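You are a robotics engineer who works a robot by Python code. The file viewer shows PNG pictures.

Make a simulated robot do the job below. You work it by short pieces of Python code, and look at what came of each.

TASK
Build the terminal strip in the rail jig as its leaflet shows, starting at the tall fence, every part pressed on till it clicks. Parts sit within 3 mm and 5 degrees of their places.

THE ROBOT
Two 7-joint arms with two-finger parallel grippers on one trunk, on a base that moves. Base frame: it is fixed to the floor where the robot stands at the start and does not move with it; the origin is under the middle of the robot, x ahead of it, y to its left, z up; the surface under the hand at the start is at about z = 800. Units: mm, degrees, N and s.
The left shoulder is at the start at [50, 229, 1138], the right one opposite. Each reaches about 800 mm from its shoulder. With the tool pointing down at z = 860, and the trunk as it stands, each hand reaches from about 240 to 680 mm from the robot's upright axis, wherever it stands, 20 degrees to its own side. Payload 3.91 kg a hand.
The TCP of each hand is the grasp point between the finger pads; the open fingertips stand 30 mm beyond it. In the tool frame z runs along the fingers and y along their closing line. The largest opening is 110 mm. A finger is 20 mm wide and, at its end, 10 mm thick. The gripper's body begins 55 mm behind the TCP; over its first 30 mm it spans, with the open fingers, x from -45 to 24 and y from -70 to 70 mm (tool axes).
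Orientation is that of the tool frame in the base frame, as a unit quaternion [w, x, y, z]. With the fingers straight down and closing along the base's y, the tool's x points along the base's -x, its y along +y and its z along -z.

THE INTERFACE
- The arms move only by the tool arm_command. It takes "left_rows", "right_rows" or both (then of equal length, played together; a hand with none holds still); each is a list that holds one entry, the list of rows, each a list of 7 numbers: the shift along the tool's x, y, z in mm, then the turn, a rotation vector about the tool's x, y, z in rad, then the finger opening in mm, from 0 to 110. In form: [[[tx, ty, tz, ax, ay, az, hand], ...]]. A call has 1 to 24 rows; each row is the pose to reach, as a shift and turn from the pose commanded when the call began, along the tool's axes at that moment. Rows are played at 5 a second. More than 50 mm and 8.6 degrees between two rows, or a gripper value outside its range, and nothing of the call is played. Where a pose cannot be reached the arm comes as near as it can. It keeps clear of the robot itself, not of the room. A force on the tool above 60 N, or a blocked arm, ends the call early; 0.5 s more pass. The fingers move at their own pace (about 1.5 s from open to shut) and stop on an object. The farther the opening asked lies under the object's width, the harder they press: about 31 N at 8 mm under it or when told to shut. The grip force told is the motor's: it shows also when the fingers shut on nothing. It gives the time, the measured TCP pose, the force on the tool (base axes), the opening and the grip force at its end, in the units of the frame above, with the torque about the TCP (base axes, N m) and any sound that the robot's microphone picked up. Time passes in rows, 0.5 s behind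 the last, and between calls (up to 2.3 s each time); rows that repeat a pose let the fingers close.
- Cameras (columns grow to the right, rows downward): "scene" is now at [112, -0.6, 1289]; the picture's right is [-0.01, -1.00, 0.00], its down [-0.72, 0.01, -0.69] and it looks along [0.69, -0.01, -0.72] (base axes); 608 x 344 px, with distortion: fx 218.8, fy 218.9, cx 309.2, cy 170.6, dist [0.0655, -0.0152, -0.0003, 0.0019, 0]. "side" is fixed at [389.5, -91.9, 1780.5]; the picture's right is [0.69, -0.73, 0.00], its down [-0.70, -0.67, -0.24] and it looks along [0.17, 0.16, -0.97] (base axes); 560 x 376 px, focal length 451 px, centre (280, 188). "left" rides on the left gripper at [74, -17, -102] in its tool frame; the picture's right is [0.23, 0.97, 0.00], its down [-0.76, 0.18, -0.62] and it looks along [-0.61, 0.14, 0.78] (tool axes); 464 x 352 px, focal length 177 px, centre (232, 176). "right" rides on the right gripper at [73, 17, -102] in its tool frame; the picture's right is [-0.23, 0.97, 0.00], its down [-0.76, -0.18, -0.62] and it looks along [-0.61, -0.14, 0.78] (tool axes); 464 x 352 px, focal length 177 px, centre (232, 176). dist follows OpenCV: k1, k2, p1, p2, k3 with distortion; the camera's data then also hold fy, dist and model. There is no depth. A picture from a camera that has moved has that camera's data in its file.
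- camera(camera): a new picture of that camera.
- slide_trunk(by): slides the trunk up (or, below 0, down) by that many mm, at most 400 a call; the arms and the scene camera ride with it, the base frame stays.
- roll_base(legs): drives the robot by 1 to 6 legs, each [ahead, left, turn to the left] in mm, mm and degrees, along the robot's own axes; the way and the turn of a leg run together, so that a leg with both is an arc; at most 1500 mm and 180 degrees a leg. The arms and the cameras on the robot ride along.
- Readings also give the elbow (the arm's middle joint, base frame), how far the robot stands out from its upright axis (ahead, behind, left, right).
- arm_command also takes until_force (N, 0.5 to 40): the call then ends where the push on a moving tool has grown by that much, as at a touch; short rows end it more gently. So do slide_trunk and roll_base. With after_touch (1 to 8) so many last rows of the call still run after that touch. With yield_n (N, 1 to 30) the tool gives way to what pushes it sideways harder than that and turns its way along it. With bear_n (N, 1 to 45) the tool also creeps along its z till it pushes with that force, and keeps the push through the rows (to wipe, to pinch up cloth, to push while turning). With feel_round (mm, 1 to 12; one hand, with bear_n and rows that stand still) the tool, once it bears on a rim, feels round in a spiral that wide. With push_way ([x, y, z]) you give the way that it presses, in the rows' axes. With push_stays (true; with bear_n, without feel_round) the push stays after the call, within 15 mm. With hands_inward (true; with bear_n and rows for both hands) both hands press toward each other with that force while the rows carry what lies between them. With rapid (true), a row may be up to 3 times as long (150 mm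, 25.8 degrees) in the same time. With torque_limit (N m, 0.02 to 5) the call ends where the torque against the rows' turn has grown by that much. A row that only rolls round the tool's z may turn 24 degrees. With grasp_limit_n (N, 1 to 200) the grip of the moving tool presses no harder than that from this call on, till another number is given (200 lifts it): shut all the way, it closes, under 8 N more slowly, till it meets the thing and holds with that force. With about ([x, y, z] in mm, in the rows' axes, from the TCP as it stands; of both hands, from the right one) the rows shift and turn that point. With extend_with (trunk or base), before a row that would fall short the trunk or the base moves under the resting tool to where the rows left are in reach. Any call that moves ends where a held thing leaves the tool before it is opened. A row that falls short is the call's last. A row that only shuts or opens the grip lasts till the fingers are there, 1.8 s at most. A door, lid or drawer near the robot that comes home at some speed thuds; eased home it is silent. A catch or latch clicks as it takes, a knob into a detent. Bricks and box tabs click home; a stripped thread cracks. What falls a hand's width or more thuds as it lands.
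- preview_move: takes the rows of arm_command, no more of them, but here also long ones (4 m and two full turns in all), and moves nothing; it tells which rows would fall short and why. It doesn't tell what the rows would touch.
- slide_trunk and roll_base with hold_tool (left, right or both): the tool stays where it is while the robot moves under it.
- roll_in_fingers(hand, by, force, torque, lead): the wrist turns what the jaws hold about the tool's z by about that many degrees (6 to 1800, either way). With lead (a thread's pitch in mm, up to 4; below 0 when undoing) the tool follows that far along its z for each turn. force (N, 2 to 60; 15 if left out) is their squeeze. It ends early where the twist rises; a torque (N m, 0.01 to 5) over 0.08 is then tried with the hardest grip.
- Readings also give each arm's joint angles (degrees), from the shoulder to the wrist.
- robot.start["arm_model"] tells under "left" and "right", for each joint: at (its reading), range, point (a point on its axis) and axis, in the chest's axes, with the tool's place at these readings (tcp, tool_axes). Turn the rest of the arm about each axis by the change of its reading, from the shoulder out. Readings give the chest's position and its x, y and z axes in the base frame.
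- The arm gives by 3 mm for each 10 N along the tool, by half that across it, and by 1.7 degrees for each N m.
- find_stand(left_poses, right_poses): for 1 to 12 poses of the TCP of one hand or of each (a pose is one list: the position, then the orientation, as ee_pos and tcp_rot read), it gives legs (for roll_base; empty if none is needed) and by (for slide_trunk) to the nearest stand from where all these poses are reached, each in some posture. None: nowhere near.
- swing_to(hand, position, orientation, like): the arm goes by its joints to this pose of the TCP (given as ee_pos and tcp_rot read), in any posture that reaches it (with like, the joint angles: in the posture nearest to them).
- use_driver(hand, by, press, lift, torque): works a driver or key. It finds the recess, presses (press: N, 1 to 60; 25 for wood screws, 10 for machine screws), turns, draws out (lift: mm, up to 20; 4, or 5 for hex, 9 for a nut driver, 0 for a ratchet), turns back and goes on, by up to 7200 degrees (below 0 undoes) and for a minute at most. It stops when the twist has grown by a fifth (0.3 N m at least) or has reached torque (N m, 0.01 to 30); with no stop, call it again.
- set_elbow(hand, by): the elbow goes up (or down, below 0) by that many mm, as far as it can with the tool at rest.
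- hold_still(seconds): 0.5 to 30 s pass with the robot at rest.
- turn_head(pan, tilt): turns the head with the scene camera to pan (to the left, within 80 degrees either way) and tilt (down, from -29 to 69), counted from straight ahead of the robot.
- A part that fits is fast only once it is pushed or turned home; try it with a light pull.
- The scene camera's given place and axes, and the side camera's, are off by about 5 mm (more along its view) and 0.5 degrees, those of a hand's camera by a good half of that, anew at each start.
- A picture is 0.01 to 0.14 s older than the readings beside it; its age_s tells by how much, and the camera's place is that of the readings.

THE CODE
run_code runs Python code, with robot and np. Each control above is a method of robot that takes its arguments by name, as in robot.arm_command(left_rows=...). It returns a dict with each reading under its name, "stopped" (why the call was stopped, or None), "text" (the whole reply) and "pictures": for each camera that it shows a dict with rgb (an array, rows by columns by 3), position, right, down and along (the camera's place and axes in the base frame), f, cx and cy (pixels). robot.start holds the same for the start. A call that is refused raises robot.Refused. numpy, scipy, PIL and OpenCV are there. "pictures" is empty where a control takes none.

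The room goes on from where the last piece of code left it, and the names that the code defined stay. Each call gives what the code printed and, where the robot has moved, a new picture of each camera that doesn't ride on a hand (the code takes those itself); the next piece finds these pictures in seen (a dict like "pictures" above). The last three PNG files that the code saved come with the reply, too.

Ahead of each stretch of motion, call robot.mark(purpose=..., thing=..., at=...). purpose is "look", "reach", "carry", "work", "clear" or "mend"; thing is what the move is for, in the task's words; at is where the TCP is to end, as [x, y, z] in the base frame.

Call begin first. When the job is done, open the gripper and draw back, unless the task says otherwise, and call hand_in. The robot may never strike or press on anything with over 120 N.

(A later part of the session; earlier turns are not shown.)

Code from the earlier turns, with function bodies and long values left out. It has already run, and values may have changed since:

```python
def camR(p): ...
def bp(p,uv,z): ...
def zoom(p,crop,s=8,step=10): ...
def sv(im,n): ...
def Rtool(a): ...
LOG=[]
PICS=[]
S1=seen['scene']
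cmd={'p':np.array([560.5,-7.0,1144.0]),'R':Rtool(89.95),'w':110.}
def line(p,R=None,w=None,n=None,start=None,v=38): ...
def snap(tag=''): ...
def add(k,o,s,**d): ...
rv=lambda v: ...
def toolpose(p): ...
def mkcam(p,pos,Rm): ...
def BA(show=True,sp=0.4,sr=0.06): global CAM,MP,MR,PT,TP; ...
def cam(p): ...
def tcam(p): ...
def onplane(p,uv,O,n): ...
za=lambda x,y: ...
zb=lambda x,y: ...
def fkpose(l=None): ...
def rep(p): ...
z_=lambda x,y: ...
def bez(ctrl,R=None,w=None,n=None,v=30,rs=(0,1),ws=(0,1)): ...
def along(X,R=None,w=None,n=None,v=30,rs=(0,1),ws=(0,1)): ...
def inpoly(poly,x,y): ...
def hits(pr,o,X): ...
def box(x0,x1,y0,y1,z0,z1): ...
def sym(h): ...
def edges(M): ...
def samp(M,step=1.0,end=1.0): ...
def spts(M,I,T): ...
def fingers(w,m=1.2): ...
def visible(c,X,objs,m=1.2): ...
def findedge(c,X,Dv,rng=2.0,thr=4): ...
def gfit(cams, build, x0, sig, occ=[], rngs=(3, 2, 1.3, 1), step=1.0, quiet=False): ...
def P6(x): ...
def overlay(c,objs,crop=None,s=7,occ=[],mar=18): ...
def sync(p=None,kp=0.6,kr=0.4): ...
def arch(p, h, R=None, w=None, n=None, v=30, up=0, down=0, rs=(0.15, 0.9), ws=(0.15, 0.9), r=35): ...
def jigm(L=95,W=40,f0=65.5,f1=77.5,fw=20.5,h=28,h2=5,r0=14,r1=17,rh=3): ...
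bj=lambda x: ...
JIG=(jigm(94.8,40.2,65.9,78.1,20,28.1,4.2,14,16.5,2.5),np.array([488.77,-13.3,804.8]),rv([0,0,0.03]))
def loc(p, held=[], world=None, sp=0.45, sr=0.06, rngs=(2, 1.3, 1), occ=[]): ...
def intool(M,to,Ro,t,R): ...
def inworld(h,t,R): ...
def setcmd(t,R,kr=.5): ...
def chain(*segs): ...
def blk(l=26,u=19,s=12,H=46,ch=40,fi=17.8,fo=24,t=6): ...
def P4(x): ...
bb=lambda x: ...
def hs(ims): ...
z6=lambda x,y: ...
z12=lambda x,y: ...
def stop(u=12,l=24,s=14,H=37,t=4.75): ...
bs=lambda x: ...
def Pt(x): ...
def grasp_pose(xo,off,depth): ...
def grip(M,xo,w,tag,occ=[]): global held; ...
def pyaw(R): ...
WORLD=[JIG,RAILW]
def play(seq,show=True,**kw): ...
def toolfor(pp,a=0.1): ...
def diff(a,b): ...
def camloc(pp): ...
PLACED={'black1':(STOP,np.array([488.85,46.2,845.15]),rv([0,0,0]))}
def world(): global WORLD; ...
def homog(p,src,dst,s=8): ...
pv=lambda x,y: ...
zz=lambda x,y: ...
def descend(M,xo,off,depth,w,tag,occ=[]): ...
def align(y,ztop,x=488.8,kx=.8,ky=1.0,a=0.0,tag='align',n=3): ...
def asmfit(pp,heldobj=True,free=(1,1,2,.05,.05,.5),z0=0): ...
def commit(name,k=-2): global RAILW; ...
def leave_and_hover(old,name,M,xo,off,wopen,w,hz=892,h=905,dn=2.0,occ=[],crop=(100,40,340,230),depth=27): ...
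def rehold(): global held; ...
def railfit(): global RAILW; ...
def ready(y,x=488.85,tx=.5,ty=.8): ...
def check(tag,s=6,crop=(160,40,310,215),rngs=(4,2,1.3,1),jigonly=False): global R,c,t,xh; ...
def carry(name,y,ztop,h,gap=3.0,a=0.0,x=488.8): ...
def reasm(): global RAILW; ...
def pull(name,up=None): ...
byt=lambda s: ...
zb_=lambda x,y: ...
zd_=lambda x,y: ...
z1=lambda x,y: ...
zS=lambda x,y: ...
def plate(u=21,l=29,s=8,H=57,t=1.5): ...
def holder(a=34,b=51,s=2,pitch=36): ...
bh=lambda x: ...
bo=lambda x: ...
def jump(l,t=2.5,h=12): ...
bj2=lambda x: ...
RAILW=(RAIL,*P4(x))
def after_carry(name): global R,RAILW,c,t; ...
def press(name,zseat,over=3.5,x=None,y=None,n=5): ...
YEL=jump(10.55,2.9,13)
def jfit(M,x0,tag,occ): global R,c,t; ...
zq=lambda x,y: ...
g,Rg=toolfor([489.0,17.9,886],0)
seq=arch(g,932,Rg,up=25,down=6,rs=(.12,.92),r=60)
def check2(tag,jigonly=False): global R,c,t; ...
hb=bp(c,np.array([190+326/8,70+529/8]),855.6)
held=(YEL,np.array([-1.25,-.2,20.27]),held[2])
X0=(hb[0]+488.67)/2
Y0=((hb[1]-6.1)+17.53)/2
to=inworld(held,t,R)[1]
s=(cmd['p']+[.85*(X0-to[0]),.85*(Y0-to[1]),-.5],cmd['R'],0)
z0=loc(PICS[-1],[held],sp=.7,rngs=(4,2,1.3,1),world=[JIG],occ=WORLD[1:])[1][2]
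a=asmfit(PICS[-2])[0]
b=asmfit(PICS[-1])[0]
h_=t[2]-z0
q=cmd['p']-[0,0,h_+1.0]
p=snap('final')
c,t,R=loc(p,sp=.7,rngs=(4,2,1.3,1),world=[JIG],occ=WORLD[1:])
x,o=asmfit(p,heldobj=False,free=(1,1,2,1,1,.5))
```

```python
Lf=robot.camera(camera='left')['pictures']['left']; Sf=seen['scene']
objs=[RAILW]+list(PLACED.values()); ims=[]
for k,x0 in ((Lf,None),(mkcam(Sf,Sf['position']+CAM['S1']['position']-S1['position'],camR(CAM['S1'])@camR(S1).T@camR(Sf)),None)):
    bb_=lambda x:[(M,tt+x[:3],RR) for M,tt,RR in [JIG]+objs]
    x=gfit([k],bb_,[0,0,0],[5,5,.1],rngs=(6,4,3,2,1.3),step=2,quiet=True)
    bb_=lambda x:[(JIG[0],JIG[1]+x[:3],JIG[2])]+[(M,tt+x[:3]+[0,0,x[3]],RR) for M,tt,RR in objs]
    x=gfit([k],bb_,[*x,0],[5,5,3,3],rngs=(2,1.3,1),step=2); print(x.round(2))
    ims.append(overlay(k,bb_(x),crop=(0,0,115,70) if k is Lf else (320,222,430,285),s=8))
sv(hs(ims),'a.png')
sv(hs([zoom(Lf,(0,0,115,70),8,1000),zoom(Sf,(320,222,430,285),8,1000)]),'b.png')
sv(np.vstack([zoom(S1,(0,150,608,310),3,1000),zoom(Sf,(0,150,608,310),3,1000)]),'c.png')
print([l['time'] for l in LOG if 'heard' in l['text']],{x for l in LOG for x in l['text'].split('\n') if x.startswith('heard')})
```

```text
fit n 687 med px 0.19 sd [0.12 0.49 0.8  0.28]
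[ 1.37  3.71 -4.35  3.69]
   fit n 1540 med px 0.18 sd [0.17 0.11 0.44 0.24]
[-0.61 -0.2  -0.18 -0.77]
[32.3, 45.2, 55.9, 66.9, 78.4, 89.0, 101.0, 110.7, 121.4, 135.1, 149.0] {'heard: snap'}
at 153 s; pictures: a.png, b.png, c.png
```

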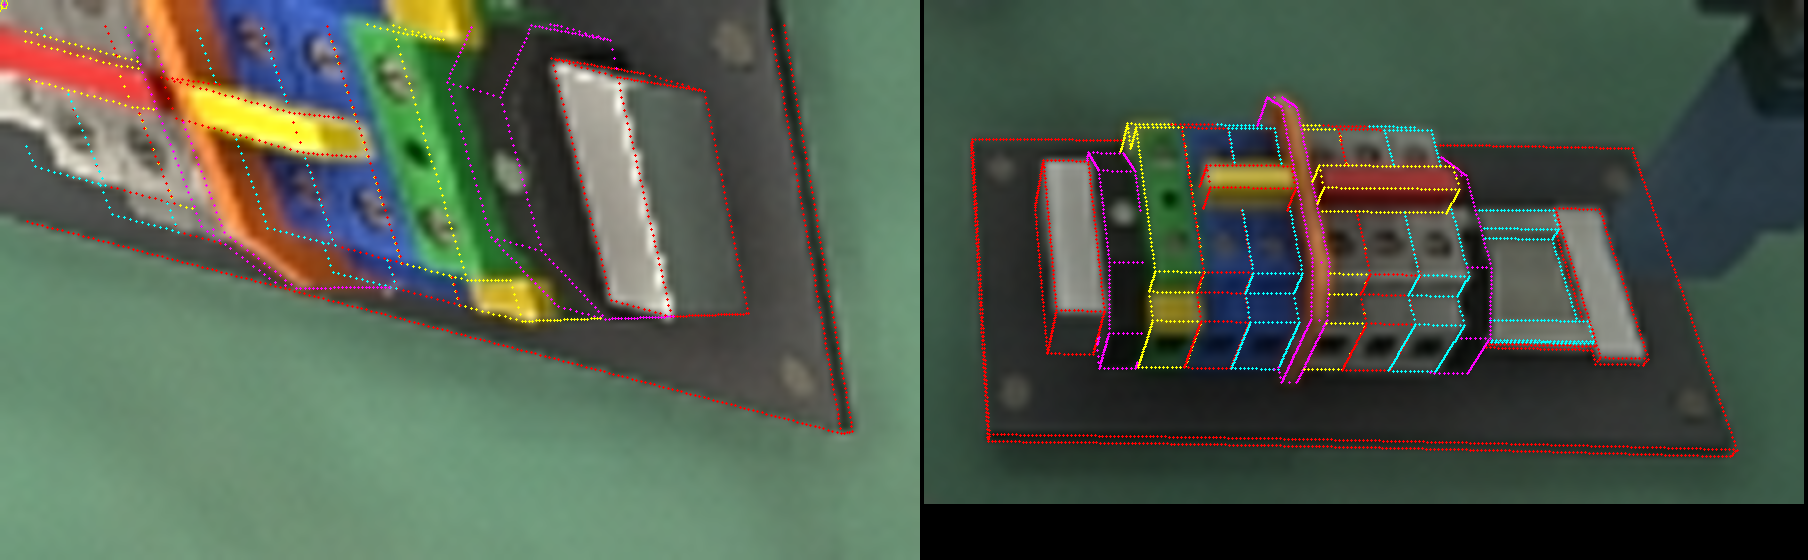

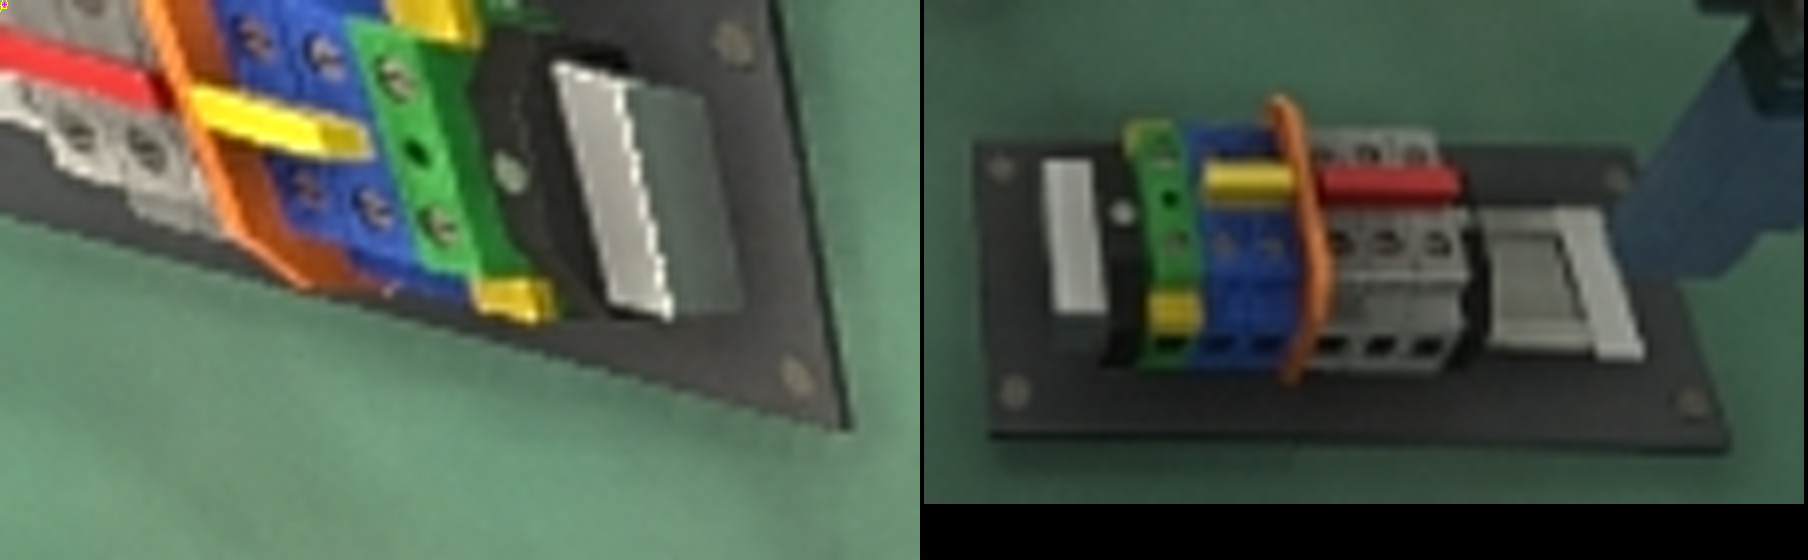

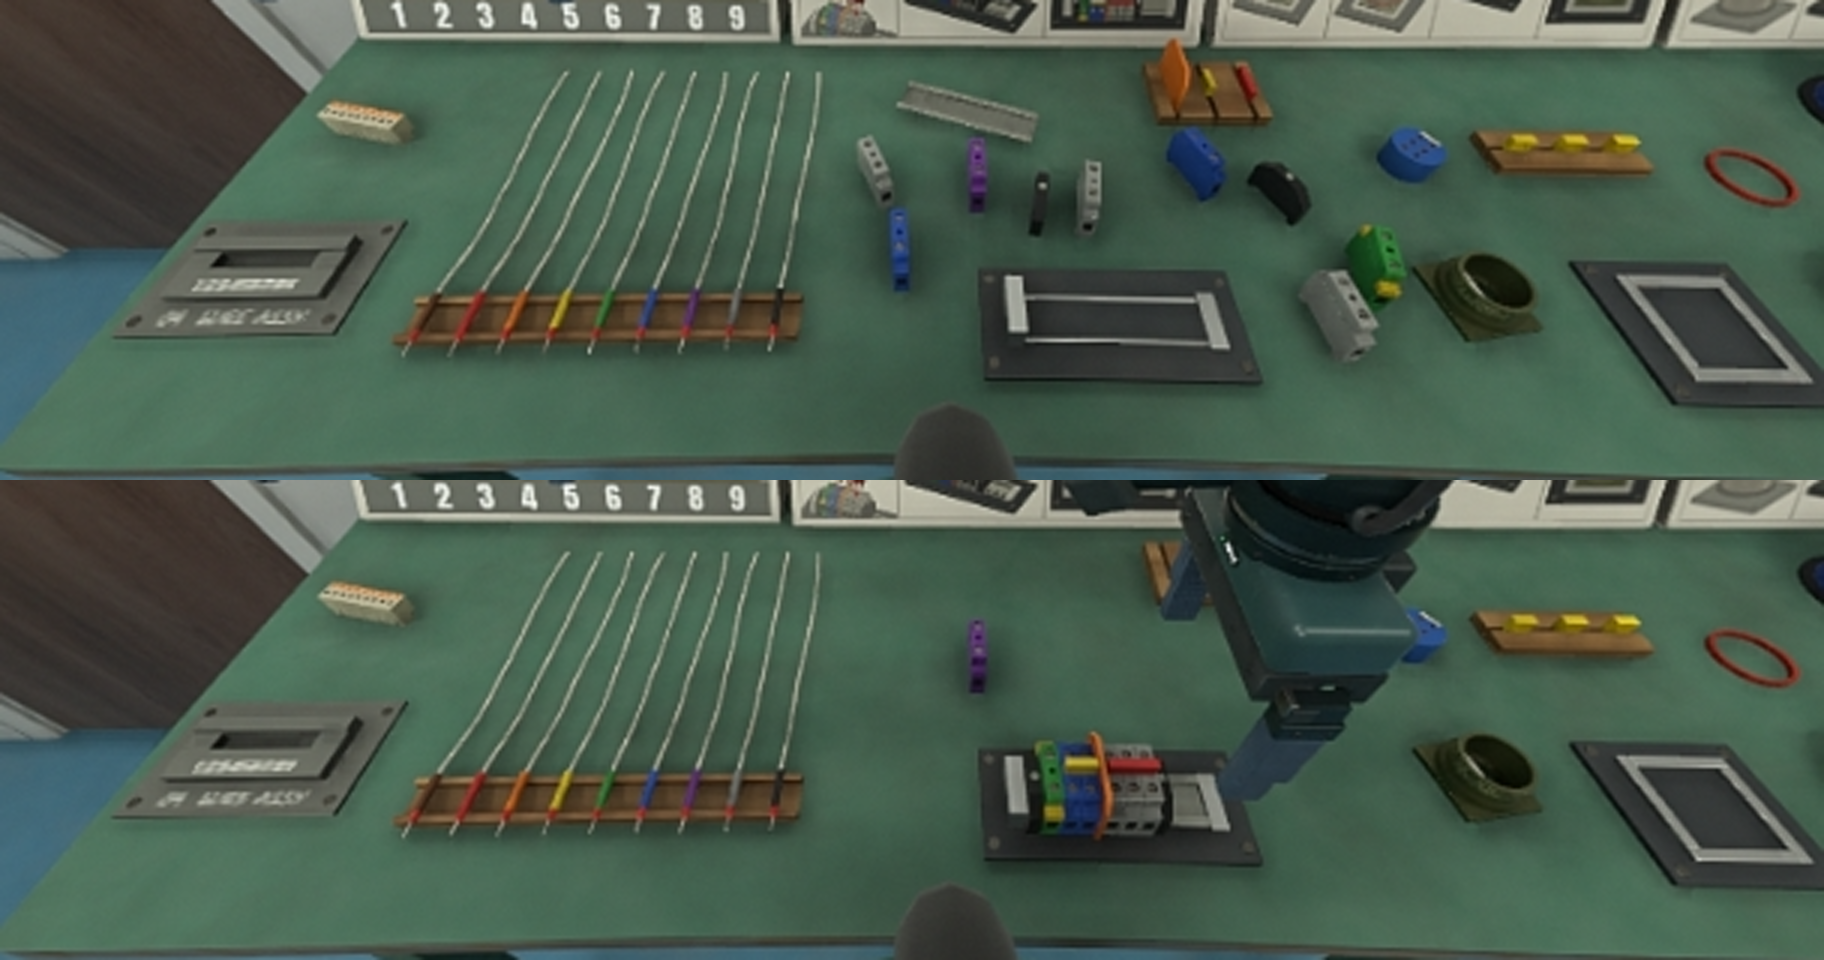

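```python
xj_=gfit([Lf],lambda x:[(JIG[0],JIG[1]+x,JIG[2])],[1.4,3.0,-4.3],[3,3,3],occ=objs,rngs=(2,1.3,1)); print(xj_.round(2))
bb_=lambda x:[(M,tt+xj_+[x[0],0,x[1]],RR) for M,tt,RR in objs]
for z0 in (-1,0,1,2): 
    x=gfit([Lf],bb_,[0,z0],[1,3],occ=[(JIG[0],JIG[1]+xj_,JIG[2])],rngs=(2,1.3,1),step=2); print(z0,x.round(2))
sv(overlay(Lf,[(JIG[0],JIG[1]+xj_,JIG[2])]+bb_(x),crop=(0,0,115,70),s=10),'a.png')
```

```text
fit n 547 med px 0.13 sd [0.14 0.45 0.75]
[ 1.69  2.98 -5.7 ]
   fit n 446 med px 0.17 sd [0.06 0.09]
-1 [ 0.18 -0.65]
   fit n 446 med px 0.18 sd [0.06 0.09]
0 [ 0.18 -0.65]
   fit n 445 med px 0.21 sd [0.06 0.09]
1 [ 0.19 -0.65]
   fit n 444 med px 0.18 sd [0.06 0.09]
2 [ 0.18 -0.61]
at 153 s; pictures: a.png
```

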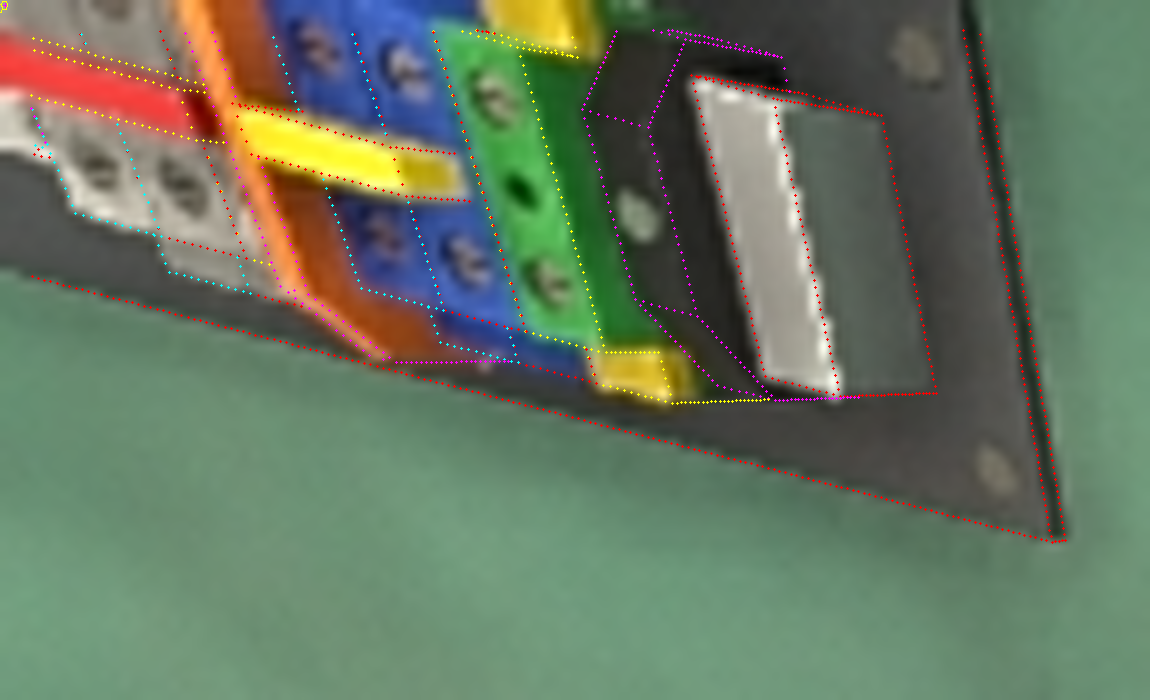

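Request:
hand_in()

```text
Handed in.
```

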